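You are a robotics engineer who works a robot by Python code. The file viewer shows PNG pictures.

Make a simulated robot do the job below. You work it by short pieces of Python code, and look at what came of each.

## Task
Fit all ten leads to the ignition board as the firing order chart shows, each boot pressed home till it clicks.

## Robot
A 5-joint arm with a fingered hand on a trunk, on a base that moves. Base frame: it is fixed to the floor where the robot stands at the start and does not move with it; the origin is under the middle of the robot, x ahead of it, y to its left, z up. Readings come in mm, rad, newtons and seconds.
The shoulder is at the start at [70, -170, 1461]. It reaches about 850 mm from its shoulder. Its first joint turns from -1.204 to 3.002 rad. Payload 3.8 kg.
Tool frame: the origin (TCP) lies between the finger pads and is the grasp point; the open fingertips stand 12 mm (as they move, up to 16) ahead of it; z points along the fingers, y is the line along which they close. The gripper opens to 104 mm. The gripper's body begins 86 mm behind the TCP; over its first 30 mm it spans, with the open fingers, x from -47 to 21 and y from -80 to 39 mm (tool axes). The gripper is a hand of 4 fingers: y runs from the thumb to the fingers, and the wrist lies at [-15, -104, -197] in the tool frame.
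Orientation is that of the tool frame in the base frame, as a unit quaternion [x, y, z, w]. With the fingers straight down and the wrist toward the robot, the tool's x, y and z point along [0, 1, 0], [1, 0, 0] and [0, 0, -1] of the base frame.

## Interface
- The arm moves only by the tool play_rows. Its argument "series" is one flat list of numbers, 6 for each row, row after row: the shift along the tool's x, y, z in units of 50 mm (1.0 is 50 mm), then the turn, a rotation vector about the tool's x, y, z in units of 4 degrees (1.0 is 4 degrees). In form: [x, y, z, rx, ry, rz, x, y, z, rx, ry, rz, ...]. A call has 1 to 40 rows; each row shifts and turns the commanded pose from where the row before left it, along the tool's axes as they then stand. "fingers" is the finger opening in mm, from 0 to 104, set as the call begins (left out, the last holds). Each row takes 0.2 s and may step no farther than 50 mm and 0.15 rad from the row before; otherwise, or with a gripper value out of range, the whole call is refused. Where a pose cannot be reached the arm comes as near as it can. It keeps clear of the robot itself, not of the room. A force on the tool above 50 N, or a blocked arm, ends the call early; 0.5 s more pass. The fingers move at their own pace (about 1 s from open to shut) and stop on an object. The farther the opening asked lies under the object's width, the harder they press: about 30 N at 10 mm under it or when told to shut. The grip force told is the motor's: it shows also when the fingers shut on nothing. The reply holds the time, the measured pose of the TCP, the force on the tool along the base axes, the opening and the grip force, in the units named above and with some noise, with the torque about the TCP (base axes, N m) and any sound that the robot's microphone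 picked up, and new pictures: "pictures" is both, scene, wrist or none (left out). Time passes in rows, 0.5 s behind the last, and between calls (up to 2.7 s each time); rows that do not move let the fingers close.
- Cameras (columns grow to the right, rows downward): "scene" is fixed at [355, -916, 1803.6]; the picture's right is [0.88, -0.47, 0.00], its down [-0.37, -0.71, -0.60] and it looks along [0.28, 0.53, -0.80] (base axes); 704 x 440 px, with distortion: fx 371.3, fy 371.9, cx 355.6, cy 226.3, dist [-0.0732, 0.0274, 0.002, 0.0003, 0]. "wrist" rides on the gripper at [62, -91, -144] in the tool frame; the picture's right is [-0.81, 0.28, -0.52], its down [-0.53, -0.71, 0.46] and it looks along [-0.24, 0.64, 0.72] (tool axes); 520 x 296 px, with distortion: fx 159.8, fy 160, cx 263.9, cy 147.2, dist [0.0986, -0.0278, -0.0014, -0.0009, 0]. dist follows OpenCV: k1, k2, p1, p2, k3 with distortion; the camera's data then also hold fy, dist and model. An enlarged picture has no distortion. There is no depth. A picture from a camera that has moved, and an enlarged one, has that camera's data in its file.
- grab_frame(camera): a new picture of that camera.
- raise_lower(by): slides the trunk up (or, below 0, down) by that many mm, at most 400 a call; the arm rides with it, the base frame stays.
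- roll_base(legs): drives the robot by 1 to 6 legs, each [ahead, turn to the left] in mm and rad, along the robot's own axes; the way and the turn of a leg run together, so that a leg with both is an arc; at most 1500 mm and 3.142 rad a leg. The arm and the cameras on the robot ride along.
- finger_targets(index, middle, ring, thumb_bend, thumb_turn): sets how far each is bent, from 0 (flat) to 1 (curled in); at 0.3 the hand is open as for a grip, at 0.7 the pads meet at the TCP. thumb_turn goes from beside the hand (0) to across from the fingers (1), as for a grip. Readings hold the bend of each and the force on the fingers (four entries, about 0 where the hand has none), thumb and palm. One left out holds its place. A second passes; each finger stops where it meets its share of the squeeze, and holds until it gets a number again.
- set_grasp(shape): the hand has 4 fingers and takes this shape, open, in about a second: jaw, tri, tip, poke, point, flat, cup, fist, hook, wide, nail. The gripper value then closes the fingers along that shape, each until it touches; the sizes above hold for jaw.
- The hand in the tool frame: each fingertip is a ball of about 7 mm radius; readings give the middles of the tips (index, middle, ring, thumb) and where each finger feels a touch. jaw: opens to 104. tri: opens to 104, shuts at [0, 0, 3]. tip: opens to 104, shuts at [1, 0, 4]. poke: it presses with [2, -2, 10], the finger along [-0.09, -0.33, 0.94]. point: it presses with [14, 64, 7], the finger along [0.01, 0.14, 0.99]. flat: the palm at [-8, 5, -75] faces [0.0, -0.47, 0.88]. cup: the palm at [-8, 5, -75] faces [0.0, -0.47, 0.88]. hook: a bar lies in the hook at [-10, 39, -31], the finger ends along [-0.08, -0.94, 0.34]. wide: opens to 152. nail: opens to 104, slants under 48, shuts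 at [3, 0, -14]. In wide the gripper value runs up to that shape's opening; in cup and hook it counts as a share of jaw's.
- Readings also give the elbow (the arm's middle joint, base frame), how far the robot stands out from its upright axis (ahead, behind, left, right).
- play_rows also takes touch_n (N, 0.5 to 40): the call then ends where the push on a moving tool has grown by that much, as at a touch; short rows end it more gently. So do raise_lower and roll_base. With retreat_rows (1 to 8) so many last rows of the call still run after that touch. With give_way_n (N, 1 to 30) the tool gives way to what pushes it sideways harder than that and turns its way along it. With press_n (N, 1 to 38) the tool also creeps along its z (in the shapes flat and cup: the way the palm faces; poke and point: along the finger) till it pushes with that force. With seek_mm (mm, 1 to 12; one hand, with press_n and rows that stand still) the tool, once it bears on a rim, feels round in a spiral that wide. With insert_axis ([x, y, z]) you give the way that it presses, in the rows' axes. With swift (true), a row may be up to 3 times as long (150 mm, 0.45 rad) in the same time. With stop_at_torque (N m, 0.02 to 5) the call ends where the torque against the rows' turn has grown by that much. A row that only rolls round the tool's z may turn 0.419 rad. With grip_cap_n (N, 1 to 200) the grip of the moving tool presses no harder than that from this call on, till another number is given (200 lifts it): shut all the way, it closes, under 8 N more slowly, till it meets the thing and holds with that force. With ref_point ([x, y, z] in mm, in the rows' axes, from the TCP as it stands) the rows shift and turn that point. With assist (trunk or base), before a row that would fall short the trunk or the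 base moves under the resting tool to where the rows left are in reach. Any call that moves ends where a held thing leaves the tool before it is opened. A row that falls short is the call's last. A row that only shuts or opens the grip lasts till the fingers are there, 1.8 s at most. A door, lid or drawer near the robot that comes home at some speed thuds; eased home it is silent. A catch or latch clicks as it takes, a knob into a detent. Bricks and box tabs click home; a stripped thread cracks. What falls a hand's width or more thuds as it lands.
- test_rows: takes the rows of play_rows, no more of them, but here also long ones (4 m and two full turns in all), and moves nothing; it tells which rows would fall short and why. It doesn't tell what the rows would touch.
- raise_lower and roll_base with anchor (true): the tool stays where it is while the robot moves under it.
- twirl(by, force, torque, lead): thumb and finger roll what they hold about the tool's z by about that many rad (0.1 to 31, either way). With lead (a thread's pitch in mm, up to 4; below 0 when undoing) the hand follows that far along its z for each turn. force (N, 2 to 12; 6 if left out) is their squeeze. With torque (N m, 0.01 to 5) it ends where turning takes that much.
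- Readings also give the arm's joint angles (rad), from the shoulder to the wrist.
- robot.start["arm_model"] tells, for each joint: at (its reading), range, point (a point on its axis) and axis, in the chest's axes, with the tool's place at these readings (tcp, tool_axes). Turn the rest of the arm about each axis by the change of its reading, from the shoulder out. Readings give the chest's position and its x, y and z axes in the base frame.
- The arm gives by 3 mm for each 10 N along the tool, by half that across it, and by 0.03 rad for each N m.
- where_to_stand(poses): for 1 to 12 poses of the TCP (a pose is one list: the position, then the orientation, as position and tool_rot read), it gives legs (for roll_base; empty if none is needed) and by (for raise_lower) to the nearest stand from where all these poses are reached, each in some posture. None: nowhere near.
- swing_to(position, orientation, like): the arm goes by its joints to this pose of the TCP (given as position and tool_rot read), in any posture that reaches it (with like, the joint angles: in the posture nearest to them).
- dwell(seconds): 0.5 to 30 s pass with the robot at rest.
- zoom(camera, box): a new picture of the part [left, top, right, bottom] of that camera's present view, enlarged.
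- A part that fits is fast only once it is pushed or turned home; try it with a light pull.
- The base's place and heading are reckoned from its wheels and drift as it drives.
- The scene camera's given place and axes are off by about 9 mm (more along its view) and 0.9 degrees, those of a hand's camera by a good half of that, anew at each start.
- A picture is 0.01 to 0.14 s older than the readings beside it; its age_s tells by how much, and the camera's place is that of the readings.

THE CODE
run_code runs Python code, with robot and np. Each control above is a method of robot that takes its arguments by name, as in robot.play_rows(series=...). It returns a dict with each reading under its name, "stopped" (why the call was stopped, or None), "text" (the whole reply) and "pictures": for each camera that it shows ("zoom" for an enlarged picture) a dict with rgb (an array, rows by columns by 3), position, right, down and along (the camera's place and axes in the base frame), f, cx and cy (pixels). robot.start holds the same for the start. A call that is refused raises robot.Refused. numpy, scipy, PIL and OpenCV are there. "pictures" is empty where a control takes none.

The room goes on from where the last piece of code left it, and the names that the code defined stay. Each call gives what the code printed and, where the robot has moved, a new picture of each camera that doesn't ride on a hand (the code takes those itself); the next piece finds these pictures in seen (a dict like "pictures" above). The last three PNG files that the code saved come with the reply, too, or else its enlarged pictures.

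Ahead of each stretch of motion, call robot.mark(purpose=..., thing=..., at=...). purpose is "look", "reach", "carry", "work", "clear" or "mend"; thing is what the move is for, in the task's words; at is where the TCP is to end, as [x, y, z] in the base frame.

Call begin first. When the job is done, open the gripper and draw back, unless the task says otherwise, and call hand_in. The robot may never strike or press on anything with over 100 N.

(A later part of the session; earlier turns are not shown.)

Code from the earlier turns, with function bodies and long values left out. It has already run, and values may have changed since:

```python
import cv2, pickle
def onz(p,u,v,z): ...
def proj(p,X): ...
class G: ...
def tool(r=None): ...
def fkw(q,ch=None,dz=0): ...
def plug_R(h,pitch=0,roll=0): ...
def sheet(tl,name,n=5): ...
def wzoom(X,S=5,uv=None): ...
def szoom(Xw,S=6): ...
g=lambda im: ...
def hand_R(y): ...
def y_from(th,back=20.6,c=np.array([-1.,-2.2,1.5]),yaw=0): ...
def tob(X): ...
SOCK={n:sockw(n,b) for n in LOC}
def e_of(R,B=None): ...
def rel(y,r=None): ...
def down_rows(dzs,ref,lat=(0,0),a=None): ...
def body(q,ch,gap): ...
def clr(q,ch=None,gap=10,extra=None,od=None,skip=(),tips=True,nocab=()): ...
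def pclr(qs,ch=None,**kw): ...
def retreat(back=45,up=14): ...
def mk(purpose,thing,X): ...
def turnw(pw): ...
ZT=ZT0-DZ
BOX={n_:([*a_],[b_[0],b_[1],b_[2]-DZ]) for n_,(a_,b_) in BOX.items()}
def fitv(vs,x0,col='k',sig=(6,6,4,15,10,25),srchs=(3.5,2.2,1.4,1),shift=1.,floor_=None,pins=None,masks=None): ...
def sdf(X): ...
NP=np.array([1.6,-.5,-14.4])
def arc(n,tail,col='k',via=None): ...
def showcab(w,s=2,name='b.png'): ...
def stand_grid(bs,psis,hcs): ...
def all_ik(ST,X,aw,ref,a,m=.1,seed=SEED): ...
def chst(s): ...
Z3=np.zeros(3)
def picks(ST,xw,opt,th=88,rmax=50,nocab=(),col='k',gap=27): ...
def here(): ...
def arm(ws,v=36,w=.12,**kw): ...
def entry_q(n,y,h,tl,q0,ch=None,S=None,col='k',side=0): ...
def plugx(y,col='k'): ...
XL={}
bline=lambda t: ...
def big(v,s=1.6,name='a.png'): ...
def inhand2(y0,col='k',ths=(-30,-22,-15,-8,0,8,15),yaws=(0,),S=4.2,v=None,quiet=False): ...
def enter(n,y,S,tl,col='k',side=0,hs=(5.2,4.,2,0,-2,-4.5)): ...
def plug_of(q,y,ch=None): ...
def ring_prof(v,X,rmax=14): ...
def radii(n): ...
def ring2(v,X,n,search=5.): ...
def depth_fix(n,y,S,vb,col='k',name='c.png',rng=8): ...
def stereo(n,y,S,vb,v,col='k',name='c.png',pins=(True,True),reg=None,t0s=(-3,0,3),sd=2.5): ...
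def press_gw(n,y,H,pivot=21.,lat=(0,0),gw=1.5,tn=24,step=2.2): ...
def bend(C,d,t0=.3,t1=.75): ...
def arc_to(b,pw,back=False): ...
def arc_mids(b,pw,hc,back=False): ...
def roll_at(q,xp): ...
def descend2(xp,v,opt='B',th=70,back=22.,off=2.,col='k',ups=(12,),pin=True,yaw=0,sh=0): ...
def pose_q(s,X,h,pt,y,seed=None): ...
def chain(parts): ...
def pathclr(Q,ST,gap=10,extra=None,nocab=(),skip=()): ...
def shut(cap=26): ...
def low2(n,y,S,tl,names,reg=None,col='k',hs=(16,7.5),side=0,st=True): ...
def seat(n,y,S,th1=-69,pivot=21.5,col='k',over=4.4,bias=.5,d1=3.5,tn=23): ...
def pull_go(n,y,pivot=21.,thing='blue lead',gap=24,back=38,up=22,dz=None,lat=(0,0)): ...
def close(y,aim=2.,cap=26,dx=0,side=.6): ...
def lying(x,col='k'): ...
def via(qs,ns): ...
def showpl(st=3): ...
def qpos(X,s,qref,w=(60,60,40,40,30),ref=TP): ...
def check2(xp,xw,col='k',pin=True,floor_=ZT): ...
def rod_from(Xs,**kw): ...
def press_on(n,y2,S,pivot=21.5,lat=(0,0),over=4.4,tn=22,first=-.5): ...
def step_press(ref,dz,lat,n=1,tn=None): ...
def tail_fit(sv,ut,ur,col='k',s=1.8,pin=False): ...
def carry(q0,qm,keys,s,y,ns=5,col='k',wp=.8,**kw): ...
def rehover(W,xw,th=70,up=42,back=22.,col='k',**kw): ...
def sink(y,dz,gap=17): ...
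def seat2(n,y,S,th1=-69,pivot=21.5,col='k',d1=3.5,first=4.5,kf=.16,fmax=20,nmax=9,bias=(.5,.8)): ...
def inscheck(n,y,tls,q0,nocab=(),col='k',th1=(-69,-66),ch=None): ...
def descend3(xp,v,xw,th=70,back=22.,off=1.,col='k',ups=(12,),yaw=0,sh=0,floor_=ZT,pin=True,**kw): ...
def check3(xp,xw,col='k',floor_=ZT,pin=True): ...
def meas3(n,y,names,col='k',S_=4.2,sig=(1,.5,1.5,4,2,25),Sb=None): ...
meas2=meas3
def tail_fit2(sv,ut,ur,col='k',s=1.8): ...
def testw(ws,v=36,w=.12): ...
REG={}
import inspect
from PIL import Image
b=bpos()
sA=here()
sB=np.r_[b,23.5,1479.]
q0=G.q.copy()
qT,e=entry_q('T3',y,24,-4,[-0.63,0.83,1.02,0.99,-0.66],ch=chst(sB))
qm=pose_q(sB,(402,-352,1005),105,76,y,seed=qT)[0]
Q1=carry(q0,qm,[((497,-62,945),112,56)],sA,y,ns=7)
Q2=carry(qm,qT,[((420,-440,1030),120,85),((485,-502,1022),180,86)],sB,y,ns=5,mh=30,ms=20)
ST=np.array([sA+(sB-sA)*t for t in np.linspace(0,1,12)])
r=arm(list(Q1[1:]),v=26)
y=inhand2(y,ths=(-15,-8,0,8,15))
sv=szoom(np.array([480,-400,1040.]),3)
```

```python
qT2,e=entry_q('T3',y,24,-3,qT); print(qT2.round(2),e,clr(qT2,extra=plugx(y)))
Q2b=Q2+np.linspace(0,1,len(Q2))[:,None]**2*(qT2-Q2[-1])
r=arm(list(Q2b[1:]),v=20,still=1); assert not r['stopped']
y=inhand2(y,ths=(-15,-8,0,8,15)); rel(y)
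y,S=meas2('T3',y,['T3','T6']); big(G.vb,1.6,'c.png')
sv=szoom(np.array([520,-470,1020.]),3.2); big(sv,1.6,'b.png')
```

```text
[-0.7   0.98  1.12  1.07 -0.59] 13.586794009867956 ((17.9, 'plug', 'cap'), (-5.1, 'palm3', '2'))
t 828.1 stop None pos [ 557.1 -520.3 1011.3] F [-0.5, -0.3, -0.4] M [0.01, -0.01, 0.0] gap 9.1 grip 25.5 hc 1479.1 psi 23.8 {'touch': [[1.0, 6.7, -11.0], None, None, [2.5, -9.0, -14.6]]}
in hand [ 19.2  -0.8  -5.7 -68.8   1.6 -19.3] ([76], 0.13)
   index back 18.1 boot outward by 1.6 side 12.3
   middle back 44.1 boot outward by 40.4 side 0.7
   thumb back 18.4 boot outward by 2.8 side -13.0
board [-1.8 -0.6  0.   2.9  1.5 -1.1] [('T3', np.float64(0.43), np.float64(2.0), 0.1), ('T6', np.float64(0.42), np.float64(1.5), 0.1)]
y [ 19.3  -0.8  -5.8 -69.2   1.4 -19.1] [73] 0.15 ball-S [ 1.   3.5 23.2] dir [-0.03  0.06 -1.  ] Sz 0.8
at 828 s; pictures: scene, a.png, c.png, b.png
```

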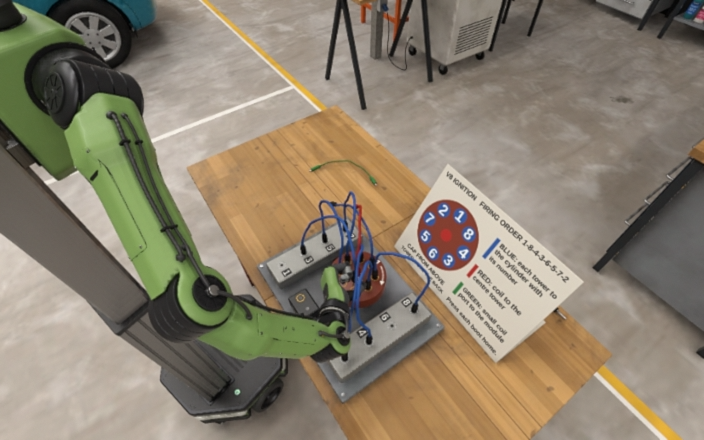

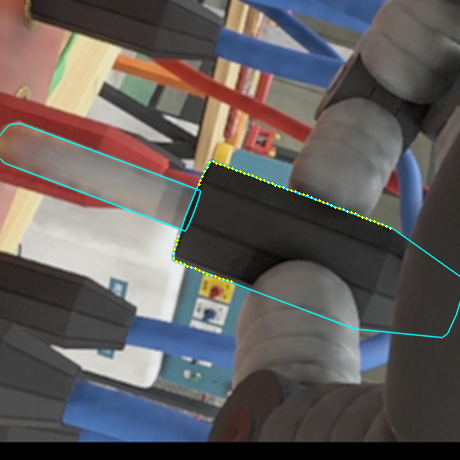

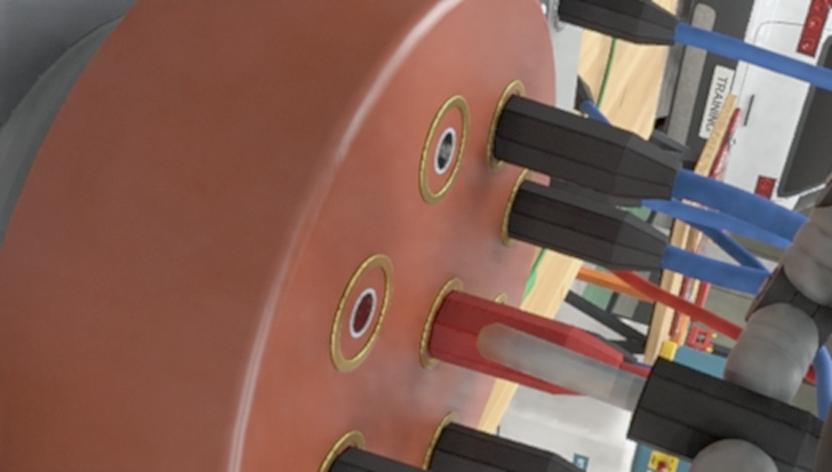

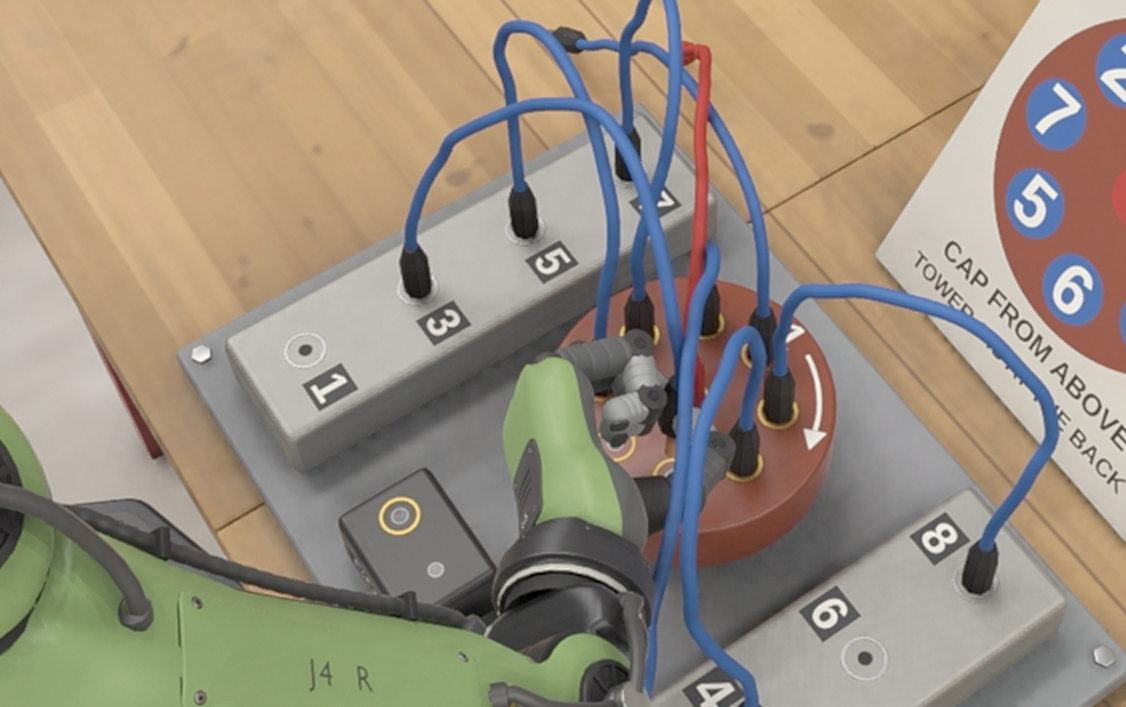

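```python
inscheck('T3',y,(-2,),G.q,th1=(-69,))
y,S=low2('T3',y,S,-2,['T3','T6'],hs=(14,8))
```

```text
-2 [(22, 16, (20.8, 'idx2', 'boot T5')), (7.5, 12, (12.1, 'idx2', 'boot T5')), (-4.5, 9, (9.7, 'idx2', 'boot T5'))]
-69 [(-12, 9, ((8.0, 'idx2', 'boot T5'), (5.9, 'flange', '2'))), (-20, 7, ((6.0, 'idx2', 'boot T5'), (8.6, 'flange', '2'))), (-30, 5, ((4.9, 'idx2', 'boot T5'), (13.4, 'flange', '2')))]
e 13 ((13.0, 'idx2', 'boot T5'), (-4.3, 'palm3', '2'))
t 829.0 stop None pos [ 556.3 -522.8  995.4] F [-0.3, -0.4, -0.1] M [0.0, 0.02, 0.01] gap 9.1 grip 26.0 hc 1479.0 psi 23.8 {'touch': [[1.2, 5.7, -10.8], None, None, [3.4, -9.1, -14.7]]}
board [ 1.5 -0.6  0.1 -0.2 -0.1  0.1] [('T3', np.float64(0.43), np.float64(0.9), 0.0), ('T6', np.float64(0.41), np.float64(-0.1), 0.0)]
y [ 19.4  -1.   -5.8 -69.5   1.  -20.6] [75] 0.17 ball-S [-0.6 -1.3  8.2] dir [-0.04 -0.02 -1.  ] Sz 0.5
stereo y [ 19.7  -1.4  -6.4 -71.7  -0.3 -21.4] t 0.1 [-0.2  0.2  0. ] [110, 73] 142 ball-S [-2.1 -2.7  8.2] dir [-0.07 -0.05 -1.  ]
at 829 s; pictures: scene, a.png, b.png, c.png
```

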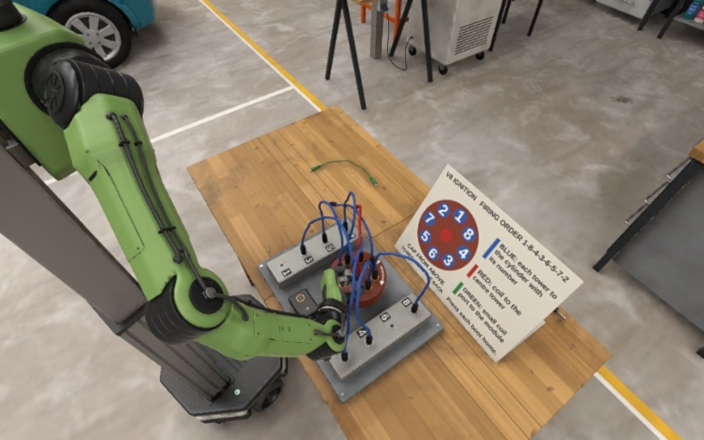

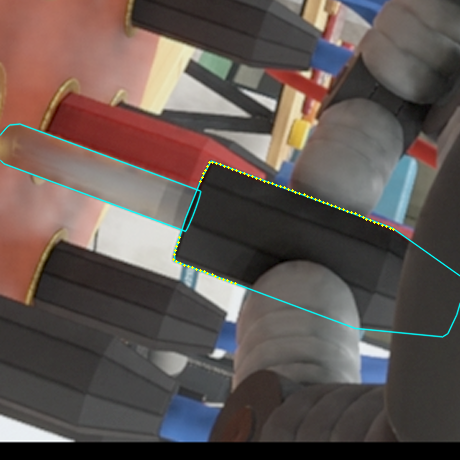

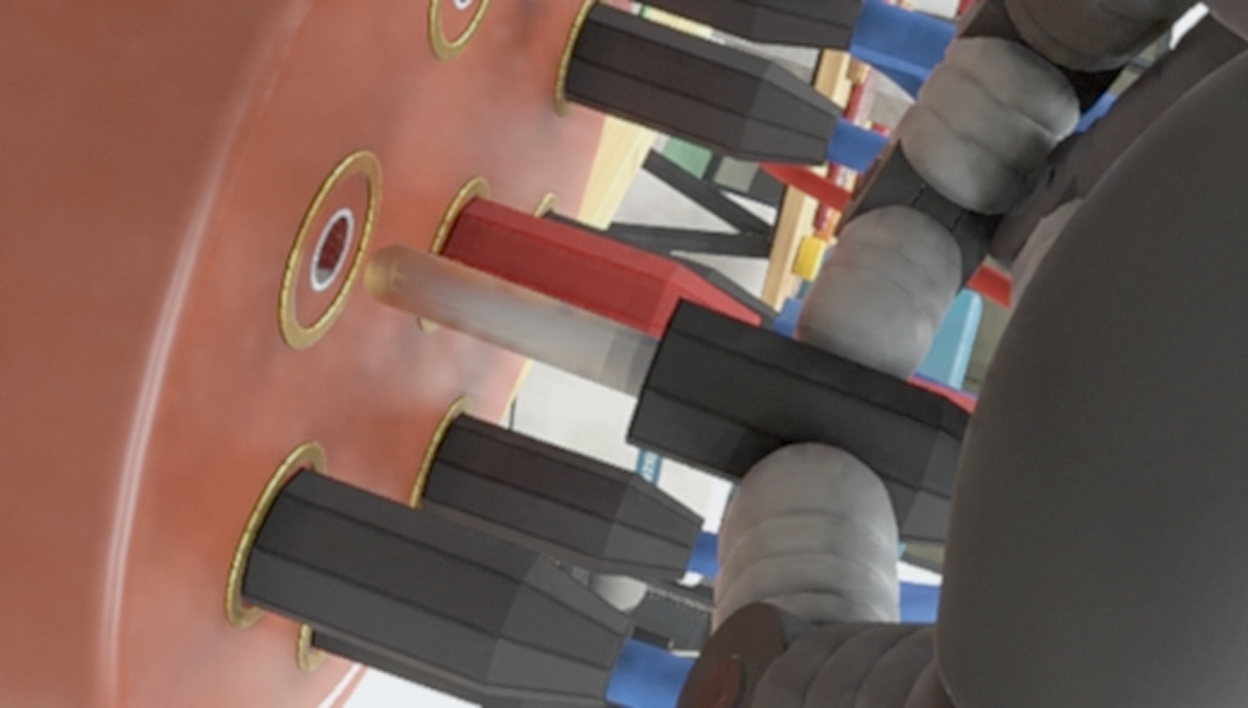

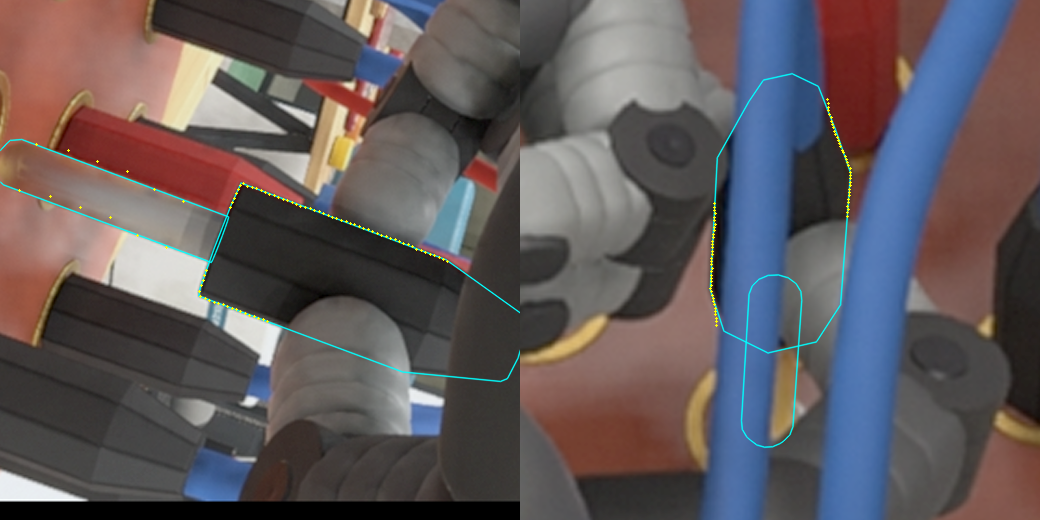

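```python
y=(y+np.array([19.4,-1.,-5.8,-69.5,1.,-20.6]))/2
mk('work','blue lead into tower 3',S+[0,0,20])
r=enter('T3',y,S,-2)
```

```text
t 830.6 stop None pos [ 557.6 -522.6  982.8] F [-0.6, -0.3, 0.3] M [0.01, 0.03, 0.03] gap 9.1 grip 26.4 hc 1479.0 psi 23.8 {'touch': [[1.1, 5.5, -10.9], None, None, [2.8, -9.0, -13.9]]}
ball-S [ 0.  -0.  -4.5]
at 831 s; pictures: scene, b.png
```

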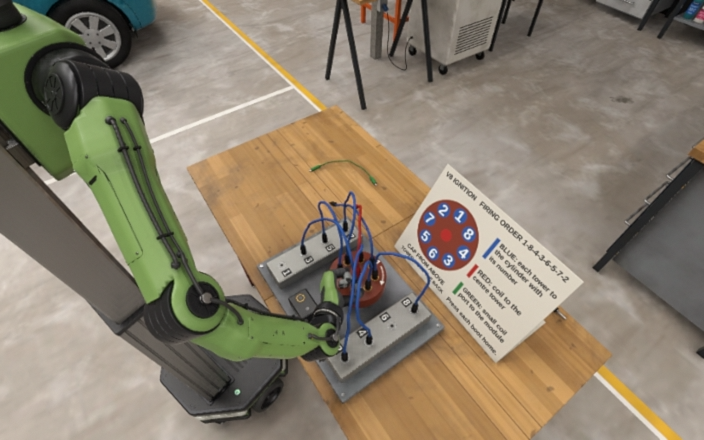

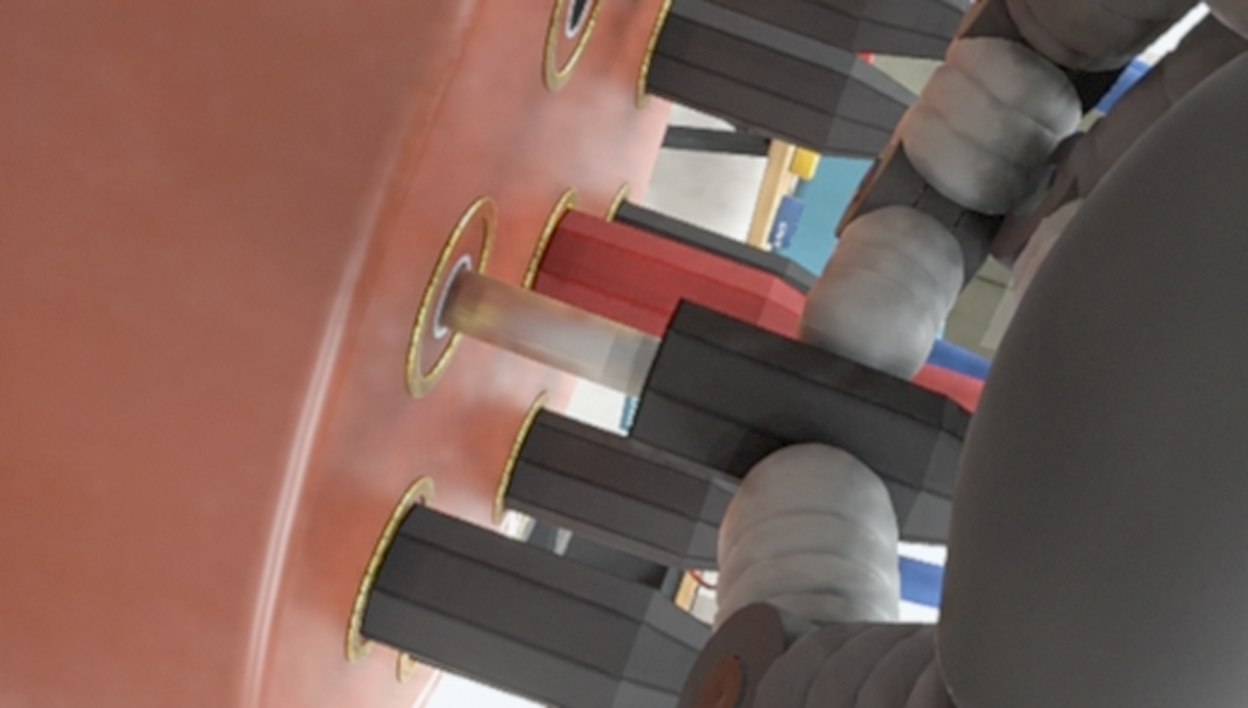

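```python
y2,r=seat2('T3',y,S,th1=-69,pivot=18.5)
```

```text
left 14.3 [0.36 0.22 3.38] [0.0, 0.01, 0.03] None 
left 8.3 [-0.73  1.75  9.93] [0.0, 0.09, 0.0] None 
left 4.1 [-0.72  2.15 10.65] [0.02, 0.11, -0.03] None 
left 0.2 [-2.07  3.38 12.21] [0.02, 0.1, -0.04] None 
left -3.0 [-1.01  2.02 10.81] [0.01, 0.14, 0.02] snap 
lat [-1.1 -1.3] [27.1, 0.1, 0.0, 0.1, 22.6, 0.1]
at 837 s; pictures: scene, b.png
```

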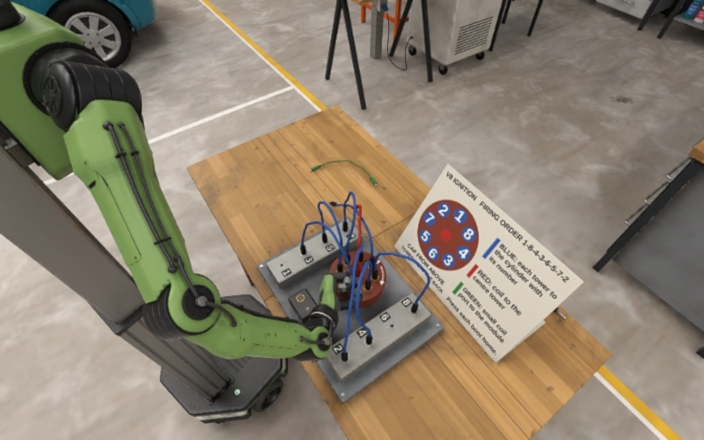

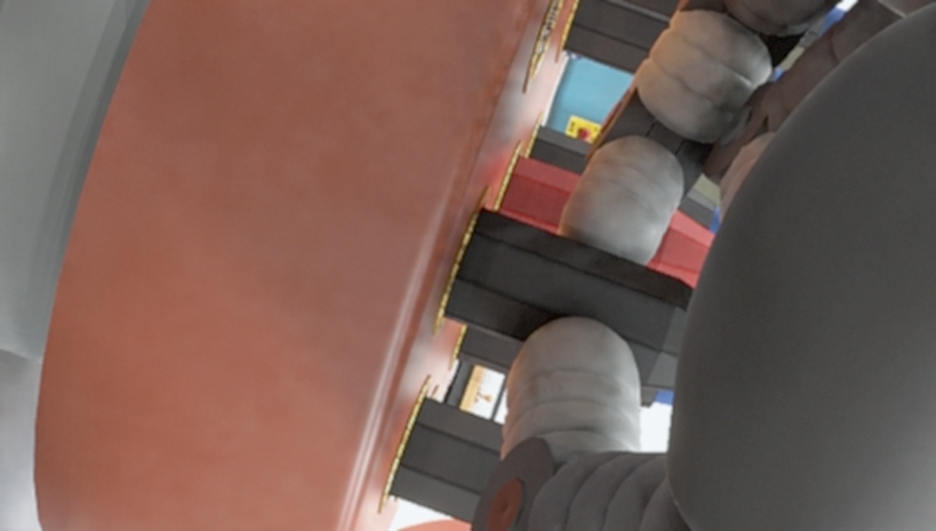

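```python
ref=y2[:3]-18.5*hand_R(y2)[:,0]
r=step_press(ref,2.6,(0,0)); print(r['mean force'],r.get('heard'))
p,R=tool(); G.v=wzoom(p+R@(y2[:3]),6); big(G.v,1.6,'b.png')
qq=down_rows([-7],ref,lat=(0,2))[0]
for gp in (14,17,20,24): print(gp,clr(qq,gap=gp,skip=('boot T3',)))
```

```text
t 837.3 stop None pos [ 557.9 -523.8  958.8] F [0.1, -2.6, 19.9] M [0.11, 0.22, 0.05] gap 10.2 grip 26.1 hc 1478.8 psi 23.8 {'mean force': [-0.07, -2.44, 19.96], 'touch': [[3.7, 5.7, -11.0], None, None, [1.7, -9.3, -14.7]]}
[-0.07, -2.44, 19.96] None
14 ((3.6, 'idx2', 'boot T5'), (14.9, 'flange', '2'))
17 ((2.8, 'idx2', 'boot T5'), (14.9, 'flange', '2'))
20 ((2.0, 'idx2', 'boot T5'), (14.9, 'idx2', '5'))
24 ((0.9, 'idx2', 'boot T5'), (14.2, 'idx2', '5'))
at 837 s; pictures: scene, b.png
```

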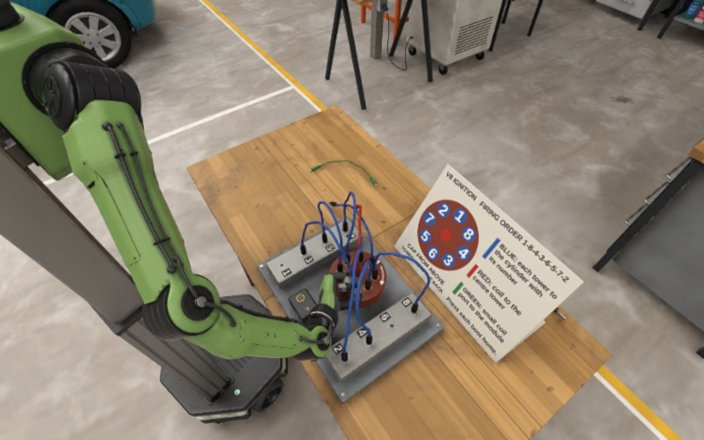

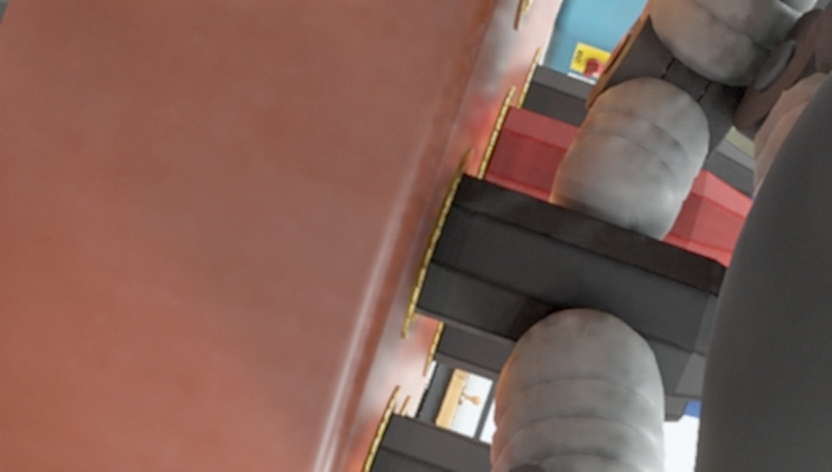

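```python
print(pclr(retreat(42,20),gap=19))
ok=pull_go('T3',y2,18.5,dz=(-3.5,-6.5,-8.8),lat=(0,2.4),gap=19,back=42,up=20); print(ok,G.done)
sv=szoom(np.array([560,-470,1020.]),3.); big(sv,1.8,'b.png')
```

```text
((11.2, 'idx2', 'cap', 0), (22.6, 'flange', '2', 0))
t 838.4 stop None pos [ 556.1 -525.7  962.3] F [-0.7, 1.1, -9.4] M [-0.02, -0.12, 0.05] gap 8.6 grip 26.0 hc 1479.7 psi 23.8 {'mean force': [-0.37, 1.81, -7.47], 'touch': [[3.5, 6.8, -11.3], None, None, [2.3, -7.2, -13.9]]}
((10.0, 'th0', 'boot T3', 0), (19.5, 'flange', '2', 0))
t 841.1 stop None pos [ 511.9 -527.1  988.7] F [0.4, 0.3, 0.4] M [0.0, -0.03, -0.02] gap 18.7 grip 0.0 hc 1479.5 psi 23.8 
True ['T1', 'c8', 'T8', 'T4', 'c4', 'T2', 'c2', 'C', 'T7', 'c7', 'T5', 'c5', 'c3', 'T3']
at 841 s; pictures: scene, b.png
```

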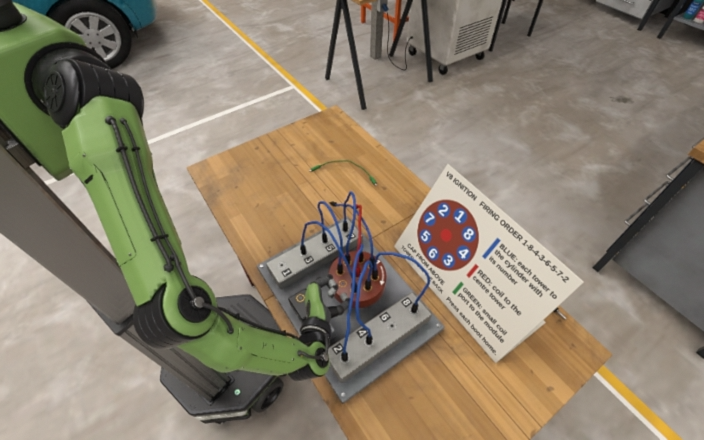

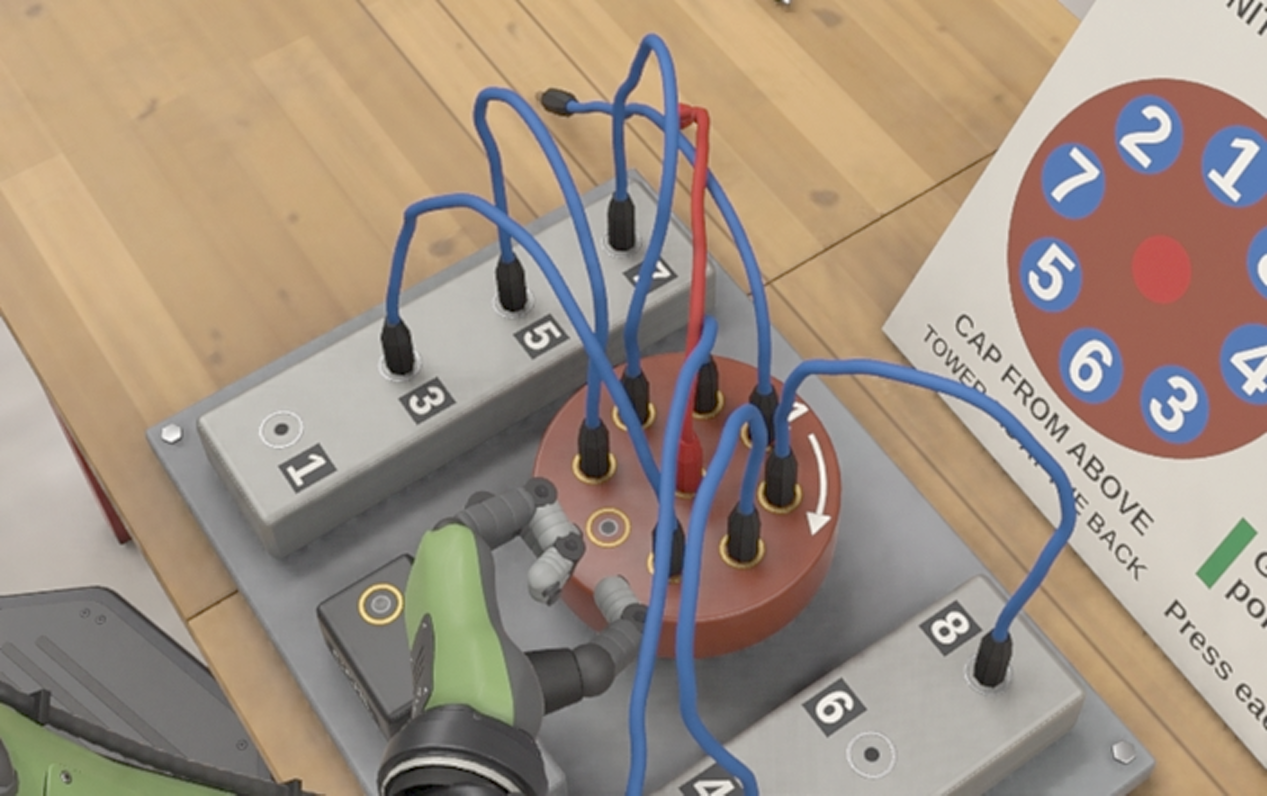

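```python
G.cab['3']=arc('c3','T3')
showcab(szoom(np.array([560,-470,1020.]),3.),s=1.8,name='b.png')
sv=szoom(np.array([1010,-760,880.]),4); big(sv,1.6,'a.png'); print(XL['B8r'],XL['B8l'])
```

```text
[1027.  -794.   867.3  -82.     0.     0. ] [ 968.  -359.   867.3   98.     0.     0. ]
at 841 s; pictures: b.png, a.png
```

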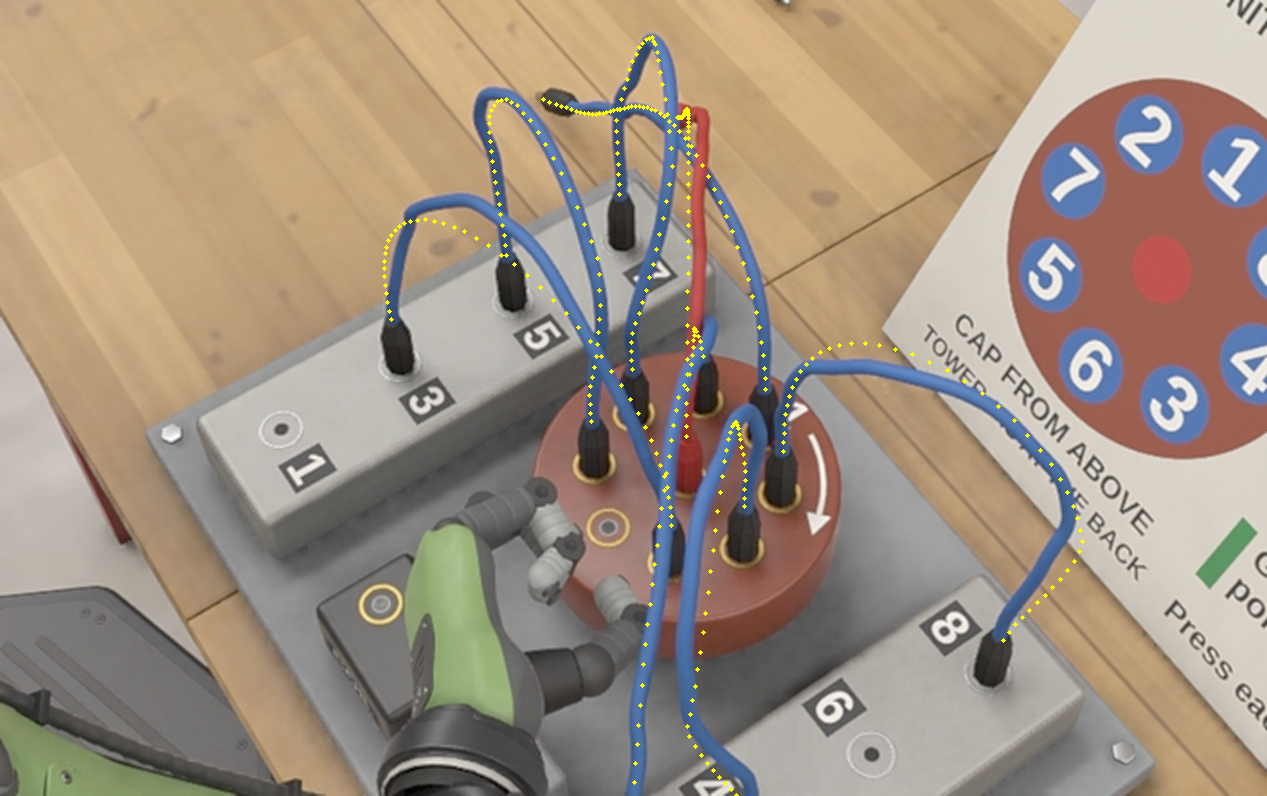

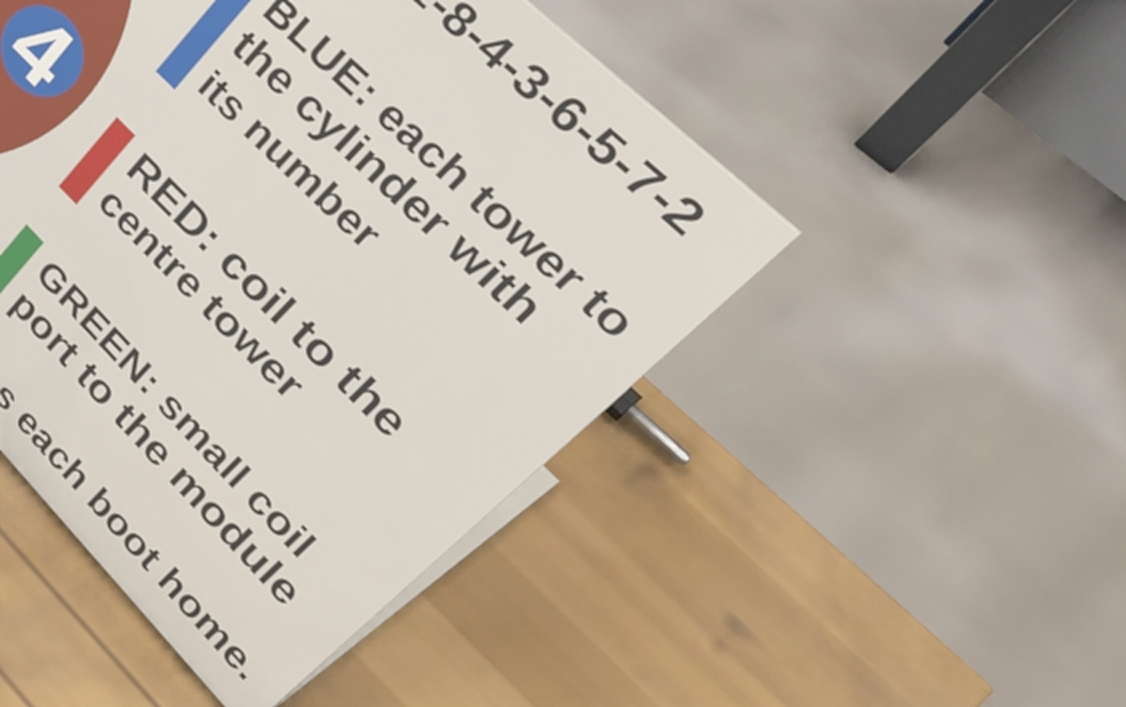

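```python
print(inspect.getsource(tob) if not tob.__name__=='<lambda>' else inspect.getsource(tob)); print(BOX)
o=tob(np.array([0,0,0.])); ex=tob(np.array([1,0,0.]))-o; ey=tob(np.array([0,1,0.]))-o; Mb=np.array([ex[:2],ey[:2]]).T
frb=lambda P:np.c_[(np.linalg.inv(Mb)@(np.atleast_2d(P)[:,:2]-o[:2]).T).T,np.atleast_2d(P)[:,2]]
Cn=frb(np.array([[206,-369,ZT],[206,56,ZT],[363,-369,1130],[363,56,1130],[406,-369,ZT],[406,56,ZT]])); print(Cn.round())
w=szoom(np.array([930,-680,950.]),2.4); im=cv2.resize(g(w['rgb']),None,fx=1.8,fy=1.8,interpolation=cv2.INTER_CUBIC); U=proj(w,Cn)*1.8+.4
for i,j in ((0,1),(2,3),(4,5),(0,2),(2,4),(1,3),(3,5)): cv2.line(im,tuple(int(a) for a in U[i]),tuple(int(a) for a in U[j]),(255,0,255),1)
Image.fromarray(im).save('a.png')
sv=szoom(np.array([1027,-794,867.]),6); x8=fitv([sv],XL['B8r'],'k',sig=(4,4,.3,4,.5,25),floor_=ZT,pins=[True],srchs=(3,2,1.2)); sheet(G.tl,'b.png'); print(x8,tob(x8[:3]))
```

```text
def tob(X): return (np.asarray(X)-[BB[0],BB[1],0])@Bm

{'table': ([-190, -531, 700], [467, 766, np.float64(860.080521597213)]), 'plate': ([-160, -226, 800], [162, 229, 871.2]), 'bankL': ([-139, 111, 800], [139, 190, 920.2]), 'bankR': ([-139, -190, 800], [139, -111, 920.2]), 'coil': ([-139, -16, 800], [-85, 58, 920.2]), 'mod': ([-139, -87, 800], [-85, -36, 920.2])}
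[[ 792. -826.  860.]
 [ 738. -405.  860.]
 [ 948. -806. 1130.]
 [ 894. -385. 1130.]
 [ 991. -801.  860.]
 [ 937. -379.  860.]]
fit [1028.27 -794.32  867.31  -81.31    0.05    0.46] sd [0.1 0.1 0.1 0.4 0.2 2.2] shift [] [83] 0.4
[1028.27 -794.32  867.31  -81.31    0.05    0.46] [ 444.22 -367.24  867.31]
at 841 s; pictures: a.png, b.png
```

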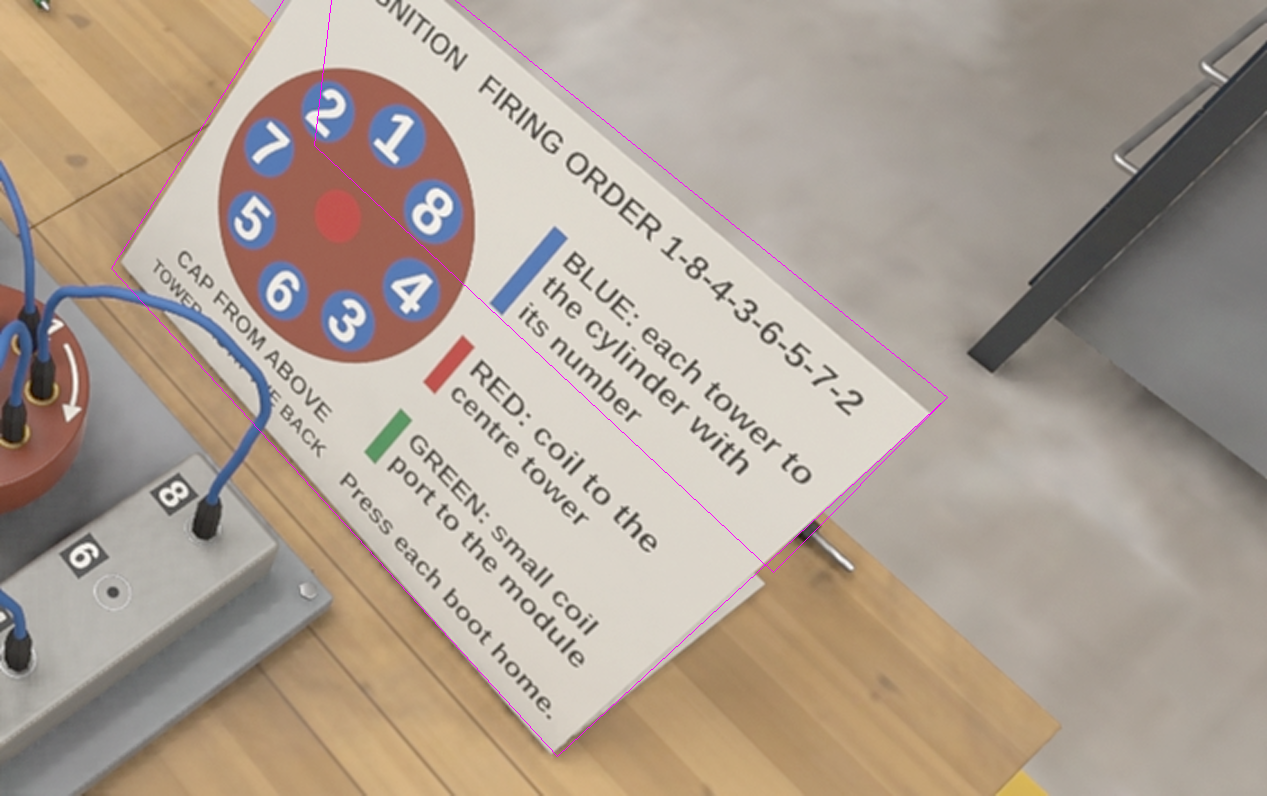

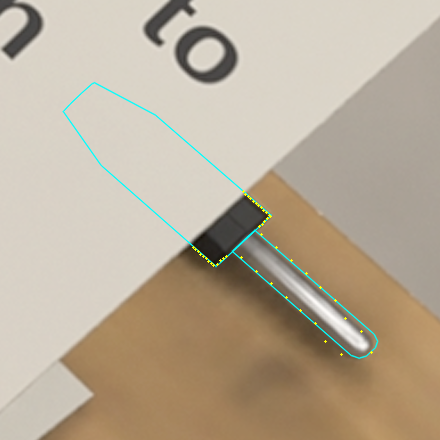

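```python
XL['B8r']=x8.copy()
for m_ in ('c6',):
    sv=szoom(SOCK[m_]+[0,0,30],6); uv,_,s_=ring2(sv,SOCK[m_],m_,2.); REG[m_]=onz(sv,uv[0],uv[1],SOCK[m_][2]); print(REG[m_]-SOCK[m_],s_)
ST=stand_grid([bline(t) for t in (-300,-400,-500,-600,-700)],range(5,86,8),(1130,1200,1270,1340,1410))
import time; t0=time.time()
for th in (80,90,100,110,120):
    PK=picks(ST,x8,'A',th,25); C_=[(min(a['hard'][0]+(100 if a['hard'][2]=='table' and a['hard'][0]>-2.5 else 0),200),s,a) for s,L_ in zip(ST,PK) for a in L_]
    out=[]
    for _,s,a in C_:
        nm,X,r_,p,R=body(a['q'],chst(s),27); D=sdf(X); dc=(D['chart']-r_); out.append((round(dc.min()),nm[dc.argmin()],round((D['table']-r_).min(),1),s.round(),a['roll'],a['q'].round(2)))
    out.sort(key=lambda o:-o[0]); print('th',th,len(out))
    for o_ in [o_ for o_ in out if o_[2]>-4][:5]: print('  ',o_)
print(time.time()-t0)
```

```text
[-0.24  0.06  0.  ] 0.37798319123725693
th 80 37
   (-45, 'wrist', np.float64(-0.3), array([ 180., -885.,   53., 1130.]), 10, array([ 1.21,  0.67,  0.42, -1.25,  0.12]))
   (-47, 'wrist', np.float64(3.3), array([ 168., -786.,   37., 1130.]), 0, array([ 1.11,  0.49,  0.63, -1.16,  0.06]))
   (-47, 'wrist', np.float64(-0.2), array([ 180., -885.,   53., 1270.]), -5, array([ 0.77,  0.62,  0.61, -0.85,  0.4 ]))
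   (-47, 'wrist', np.float64(3.1), array([ 180., -885.,   53., 1270.]), 0, array([ 0.93,  0.61,  0.37, -0.81,  0.31]))
   (-47, 'wrist', np.float64(-1.5), array([ 193., -984.,   61., 1130.]), -7, array([ 0.81,  0.73,  0.97, -1.27,  0.46]))
th 90 35
   (-47, 'wrist', np.float64(-3.2), array([ 180., -885.,   37., 1200.]), -9, array([ 0.94,  0.36,  0.69, -0.87,  0.29]))
th 100 29
   (-22, 'flange', np.float64(-3.1), array([ 155., -687.,   69., 1200.]), -9, array([-0.89,  1.46,  0.61,  0.38,  2.35]))
   (-22, 'flange', np.float64(-3.6), array([ 168., -786.,   85., 1270.]), -10, array([-0.8 ,  1.21,  0.47,  0.31,  2.29]))
   (-22, 'flange', np.float64(-3.8), array([ 193., -984.,   37., 1200.]), -10, array([ 1.12,  0.23,  0.35, -0.65,  0.37]))
th 110 21
   (-19, 'cam', np.float64(-2.3), array([ 155., -687.,   61., 1130.]), -7, array([-0.83,  1.62,  0.63,  0.55,  2.48]))
   (-19, 'cam', np.float64(-0.2), array([ 155., -687.,   69., 1130.]), -4, array([-0.87,  1.51,  0.35,  0.77,  2.51]))
   (-19, 'cam', np.float64(2.2), array([ 168., -786.,   61., 1130.]), 2, array([-1.02,  1.85,  0.74,  0.53,  2.8 ]))
   (-19, 'cam', np.float64(-2.8), array([ 168., -786.,   69., 1200.]), -8, array([-0.82,  1.51,  0.8 ,  0.29,  2.46]))
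   (-19, 'cam', np.float64(1.6), array([ 168., -786.,   77., 1200.]), -1, array([-0.92,  1.43,  0.52,  0.55,  2.57]))
th 120 14
   (-19, 'cam', np.float64(1.7), array([ 168., -786.,   69., 1130.]), 3, array([-0.86,  1.59,  0.54,  0.73,  2.73]))
   (-19, 'cam', np.float64(-2.5), array([ 168., -786.,   77., 1200.]), -6, array([-0.64,  1.31,  0.38,  0.67,  2.41]))
   (-19, 'cam', np.float64(0.8), array([ 180., -885.,   77., 1200.]), -1, array([-0.79,  1.46,  0.71,  0.41,  2.64]))
   (-19, 'cam', np.float64(1.7), array([ 180., -885.,   85., 1200.]), 3, array([-0.84,  1.36,  0.43,  0.65,  2.71]))
   (-19, 'cam', np.float64(1.9), array([ 193., -984.,   85., 1200.]), 2, array([-0.9 ,  1.5 ,  0.71,  0.38,  2.85]))
1.742475986480713
at 841 s; pictures: 1784_zoom.png
```

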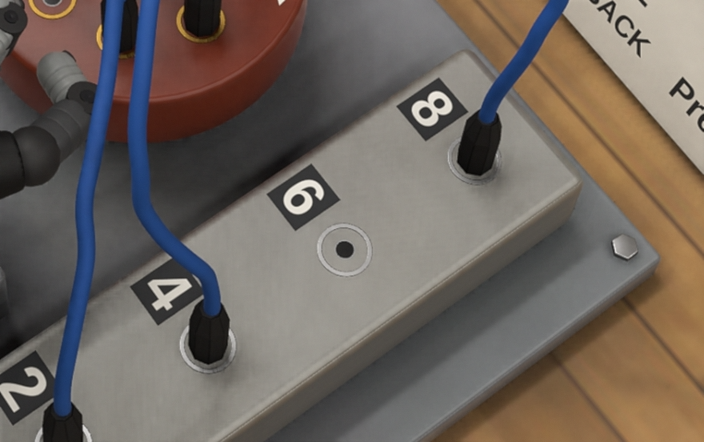

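```python
def chartclr(q,s,gap=27):
    nm,X,r_,p,R=body(q,chst(s),gap); Xb=tob(X); D=sdf(X); dc=D['chart']-r_
    nf=np.array([-263,153.]); nf/=np.linalg.norm(nf); tf=np.array([153,263.]); tf/=np.linalg.norm(tf); uz=Xb[:,[0,2]]-[206,ZT]
    d=np.stack([np.abs(uz@nf+5)-5,np.abs(uz@tf-155)-158,np.abs(Xb[:,1]+156.5)-212.5],-1); dp=np.linalg.norm(np.maximum(d,0),axis=-1)+np.minimum(d.max(-1),0)-r_
    return round(dc.min()),nm[dc.argmin()],round(dp.min()),nm[dp.argmin()],round(float((D['table']-r_).min()),1),nm[(D['table']-r_).argmin()]
ST=stand_grid([bline(t) for t in (-300,-400,-500,-600,-700,-800)],range(5,106,5),(1100,1130,1200,1270,1340,1410))
a8=plug_R(*x8[3:5])[:,0]
for back,th in ((20,120),(20,130),(20,140),(10,120),(10,130),(-12,100),(-12,110),(-12,120)):
    yy=y_from(th,back,c=NP+[0,0,1.]); H=all_ik(ST,x8[:3],a8,yy[:3],hand_R(yy)[:,0]); out=[]; up=plug_R(*x8[3:5])
    for s,L_ in zip(ST,H):
        for q,Rw in L_:
            ro=np.degrees(np.arctan2(-Rw[:,2]@up[:,1],-Rw[:,2]@up[:,2]))
            if abs(ro)<7: out.append((chartclr(q,s),s.round(),round(ro),q.round(2)))
    out.sort(key=lambda o:-o[0][0]-.05*o[1][1]); print(back,th,len(out))
    for o_ in out[:4]: print('   ',o_)
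```

```text
20 120 14
    ((-19, 'cam', 9, 'cam', -1.6, 'th1'), array([ 168., -786.,   60., 1100.]), -2, array([-0.81,  1.75,  0.8 ,  0.53,  2.72]))
    ((-19, 'cam', 19, 'cam', -1.1, 'idx0'), array([ 168., -786.,   65., 1100.]), 5, array([-0.9 ,  1.71,  0.58,  0.76,  2.81]))
    ((-19, 'cam', 11, 'cam', -0.8, 'th1'), array([ 168., -786.,   65., 1130.]), -1, array([-0.81,  1.63,  0.7 ,  0.58,  2.68]))
    ((-19, 'cam', 17, 'cam', -0.5, 'idx0'), array([ 168., -786.,   70., 1130.]), 4, array([-0.87,  1.58,  0.51,  0.76,  2.73]))
20 130 12
    ((-10, 'th2', 23, 'cam', -2.3, 'ring2'), array([ 168., -786.,   70., 1100.]), 2, array([-0.71,  1.52,  0.42,  0.89,  2.73]))
    ((-11, 'th2', 19, 'cam', -1.5, 'th1'), array([ 168., -786.,   65., 1100.]), -1, array([-0.66,  1.57,  0.62,  0.72,  2.68]))
    ((-11, 'th2', 18, 'cam', -2.1, 'th1'), array([ 168., -786.,   70., 1130.]), -2, array([-0.63,  1.45,  0.48,  0.78,  2.6 ]))
    ((-10, 'th2', 23, 'cam', -2.2, 'ring2'), array([ 180., -885.,   70., 1130.]), 2, array([-0.72,  1.59,  0.77,  0.54,  2.8 ]))
20 140 8
    ((-10, 'th1', 37, 'cam', -6.4, 'ring2'), array([ 168., -786.,   70., 1100.]), -5, array([-0.45,  1.4 ,  0.36,  0.93,  2.57]))
    ((-8, 'th1', 45, 'cam', -9.8, 'ring2'), array([ 180., -885.,   70., 1100.]), 5, array([-0.61,  1.54,  0.69,  0.69,  2.86]))
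    ((-8, 'th1', 45, 'cam', -9.8, 'ring2'), array([ 180., -885.,   75., 1130.]), 5, array([-0.59,  1.44,  0.53,  0.77,  2.8 ]))
    ((-10, 'th1', 39, 'cam', -7.2, 'ring2'), array([ 180., -885.,   70., 1130.]), -3, array([-0.48,  1.43,  0.73,  0.57,  2.63]))
10 120 14
    ((-15, 'cam', 9, 'cam', -2.0, 'th1'), array([ 168., -786.,   60., 1100.]), -2, array([-0.79,  1.73,  0.78,  0.54,  2.69]))
    ((-15, 'cam', 18, 'cam', -0.7, 'idx0'), array([ 168., -786.,   65., 1100.]), 4, array([-0.88,  1.69,  0.56,  0.77,  2.78]))
    ((-15, 'cam', 10, 'cam', -1.3, 'th1'), array([ 168., -786.,   65., 1130.]), -1, array([-0.8 ,  1.61,  0.68,  0.6 ,  2.65]))
    ((-15, 'cam', 21, 'cam', -1.4, 'idx0'), array([ 168., -786.,   70., 1100.]), 6, array([-0.9 ,  1.61,  0.4 ,  0.9 ,  2.79]))
10 130 12
    ((-9, 'th1', 27, 'cam', -1.8, 'ring2'), array([ 168., -786.,   70., 1100.]), 1, array([-0.68,  1.51,  0.4 ,  0.9 ,  2.69]))
    ((-10, 'th1', 24, 'cam', -2.3, 'th1'), array([ 168., -786.,   65., 1100.]), -2, array([-0.64,  1.55,  0.6 ,  0.74,  2.64]))
    ((-10, 'th1', 23, 'cam', -3.2, 'th1'), array([ 168., -786.,   70., 1130.]), -4, array([-0.6 ,  1.43,  0.45,  0.8 ,  2.56]))
    ((-9, 'th1', 26, 'cam', -1.2, 'th1'), array([ 180., -885.,   65., 1100.]), -1, array([-0.69,  1.67,  0.88,  0.46,  2.78]))
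-12 100 2
    ((-19, 'cam', 8, 'cam', -2.9, 'th1'), array([ 155., -687.,   60., 1130.]), -4, array([-1.02,  1.71,  0.58,  0.55,  2.53]))
    ((-19, 'cam', 10, 'cam', -1.8, 'th1'), array([ 155., -687.,   65., 1130.]), -3, array([-1.04,  1.62,  0.44,  0.66,  2.53]))
-12 110 10
    ((-19, 'cam', 8, 'cam', -1.9, 'th1'), array([ 168., -786.,   55., 1100.]), -2, array([-0.95,  1.91,  0.83,  0.46,  2.73]))
    ((-19, 'cam', 19, 'cam', -1.0, 'idx0'), array([ 168., -786.,   60., 1100.]), 5, array([-1.04,  1.86,  0.6 ,  0.71,  2.81]))
    ((-19, 'cam', 9, 'cam', -1.5, 'th1'), array([ 168., -786.,   60., 1130.]), -2, array([-0.95,  1.78,  0.77,  0.47,  2.68]))
    ((-19, 'cam', 17, 'cam', -0.5, 'idx0'), array([ 168., -786.,   65., 1130.]), 3, array([-1.02,  1.72,  0.58,  0.67,  2.74]))
-12 120 12
    ((4, 'th1', 18, 'cam', -3.2, 'th1'), array([ 168., -786.,   60., 1100.]), -4, array([-0.76,  1.69,  0.74,  0.57,  2.63]))
    ((4, 'th1', 24, 'cam', 0.1, 'idx0'), array([ 168., -786.,   65., 1100.]), 2, array([-0.85,  1.65,  0.53,  0.78,  2.72]))
    ((4, 'th1', 18, 'cam', -2.8, 'th1'), array([ 168., -786.,   65., 1130.]), -3, array([-0.76,  1.57,  0.63,  0.62,  2.58]))
    ((4, 'th1', 25, 'cam', -0.4, 'idx0'), array([ 168., -786.,   70., 1100.]), 3, array([-0.86,  1.57,  0.36,  0.9 ,  2.72]))
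at 841 s; pictures: none, as the robot has not moved
```

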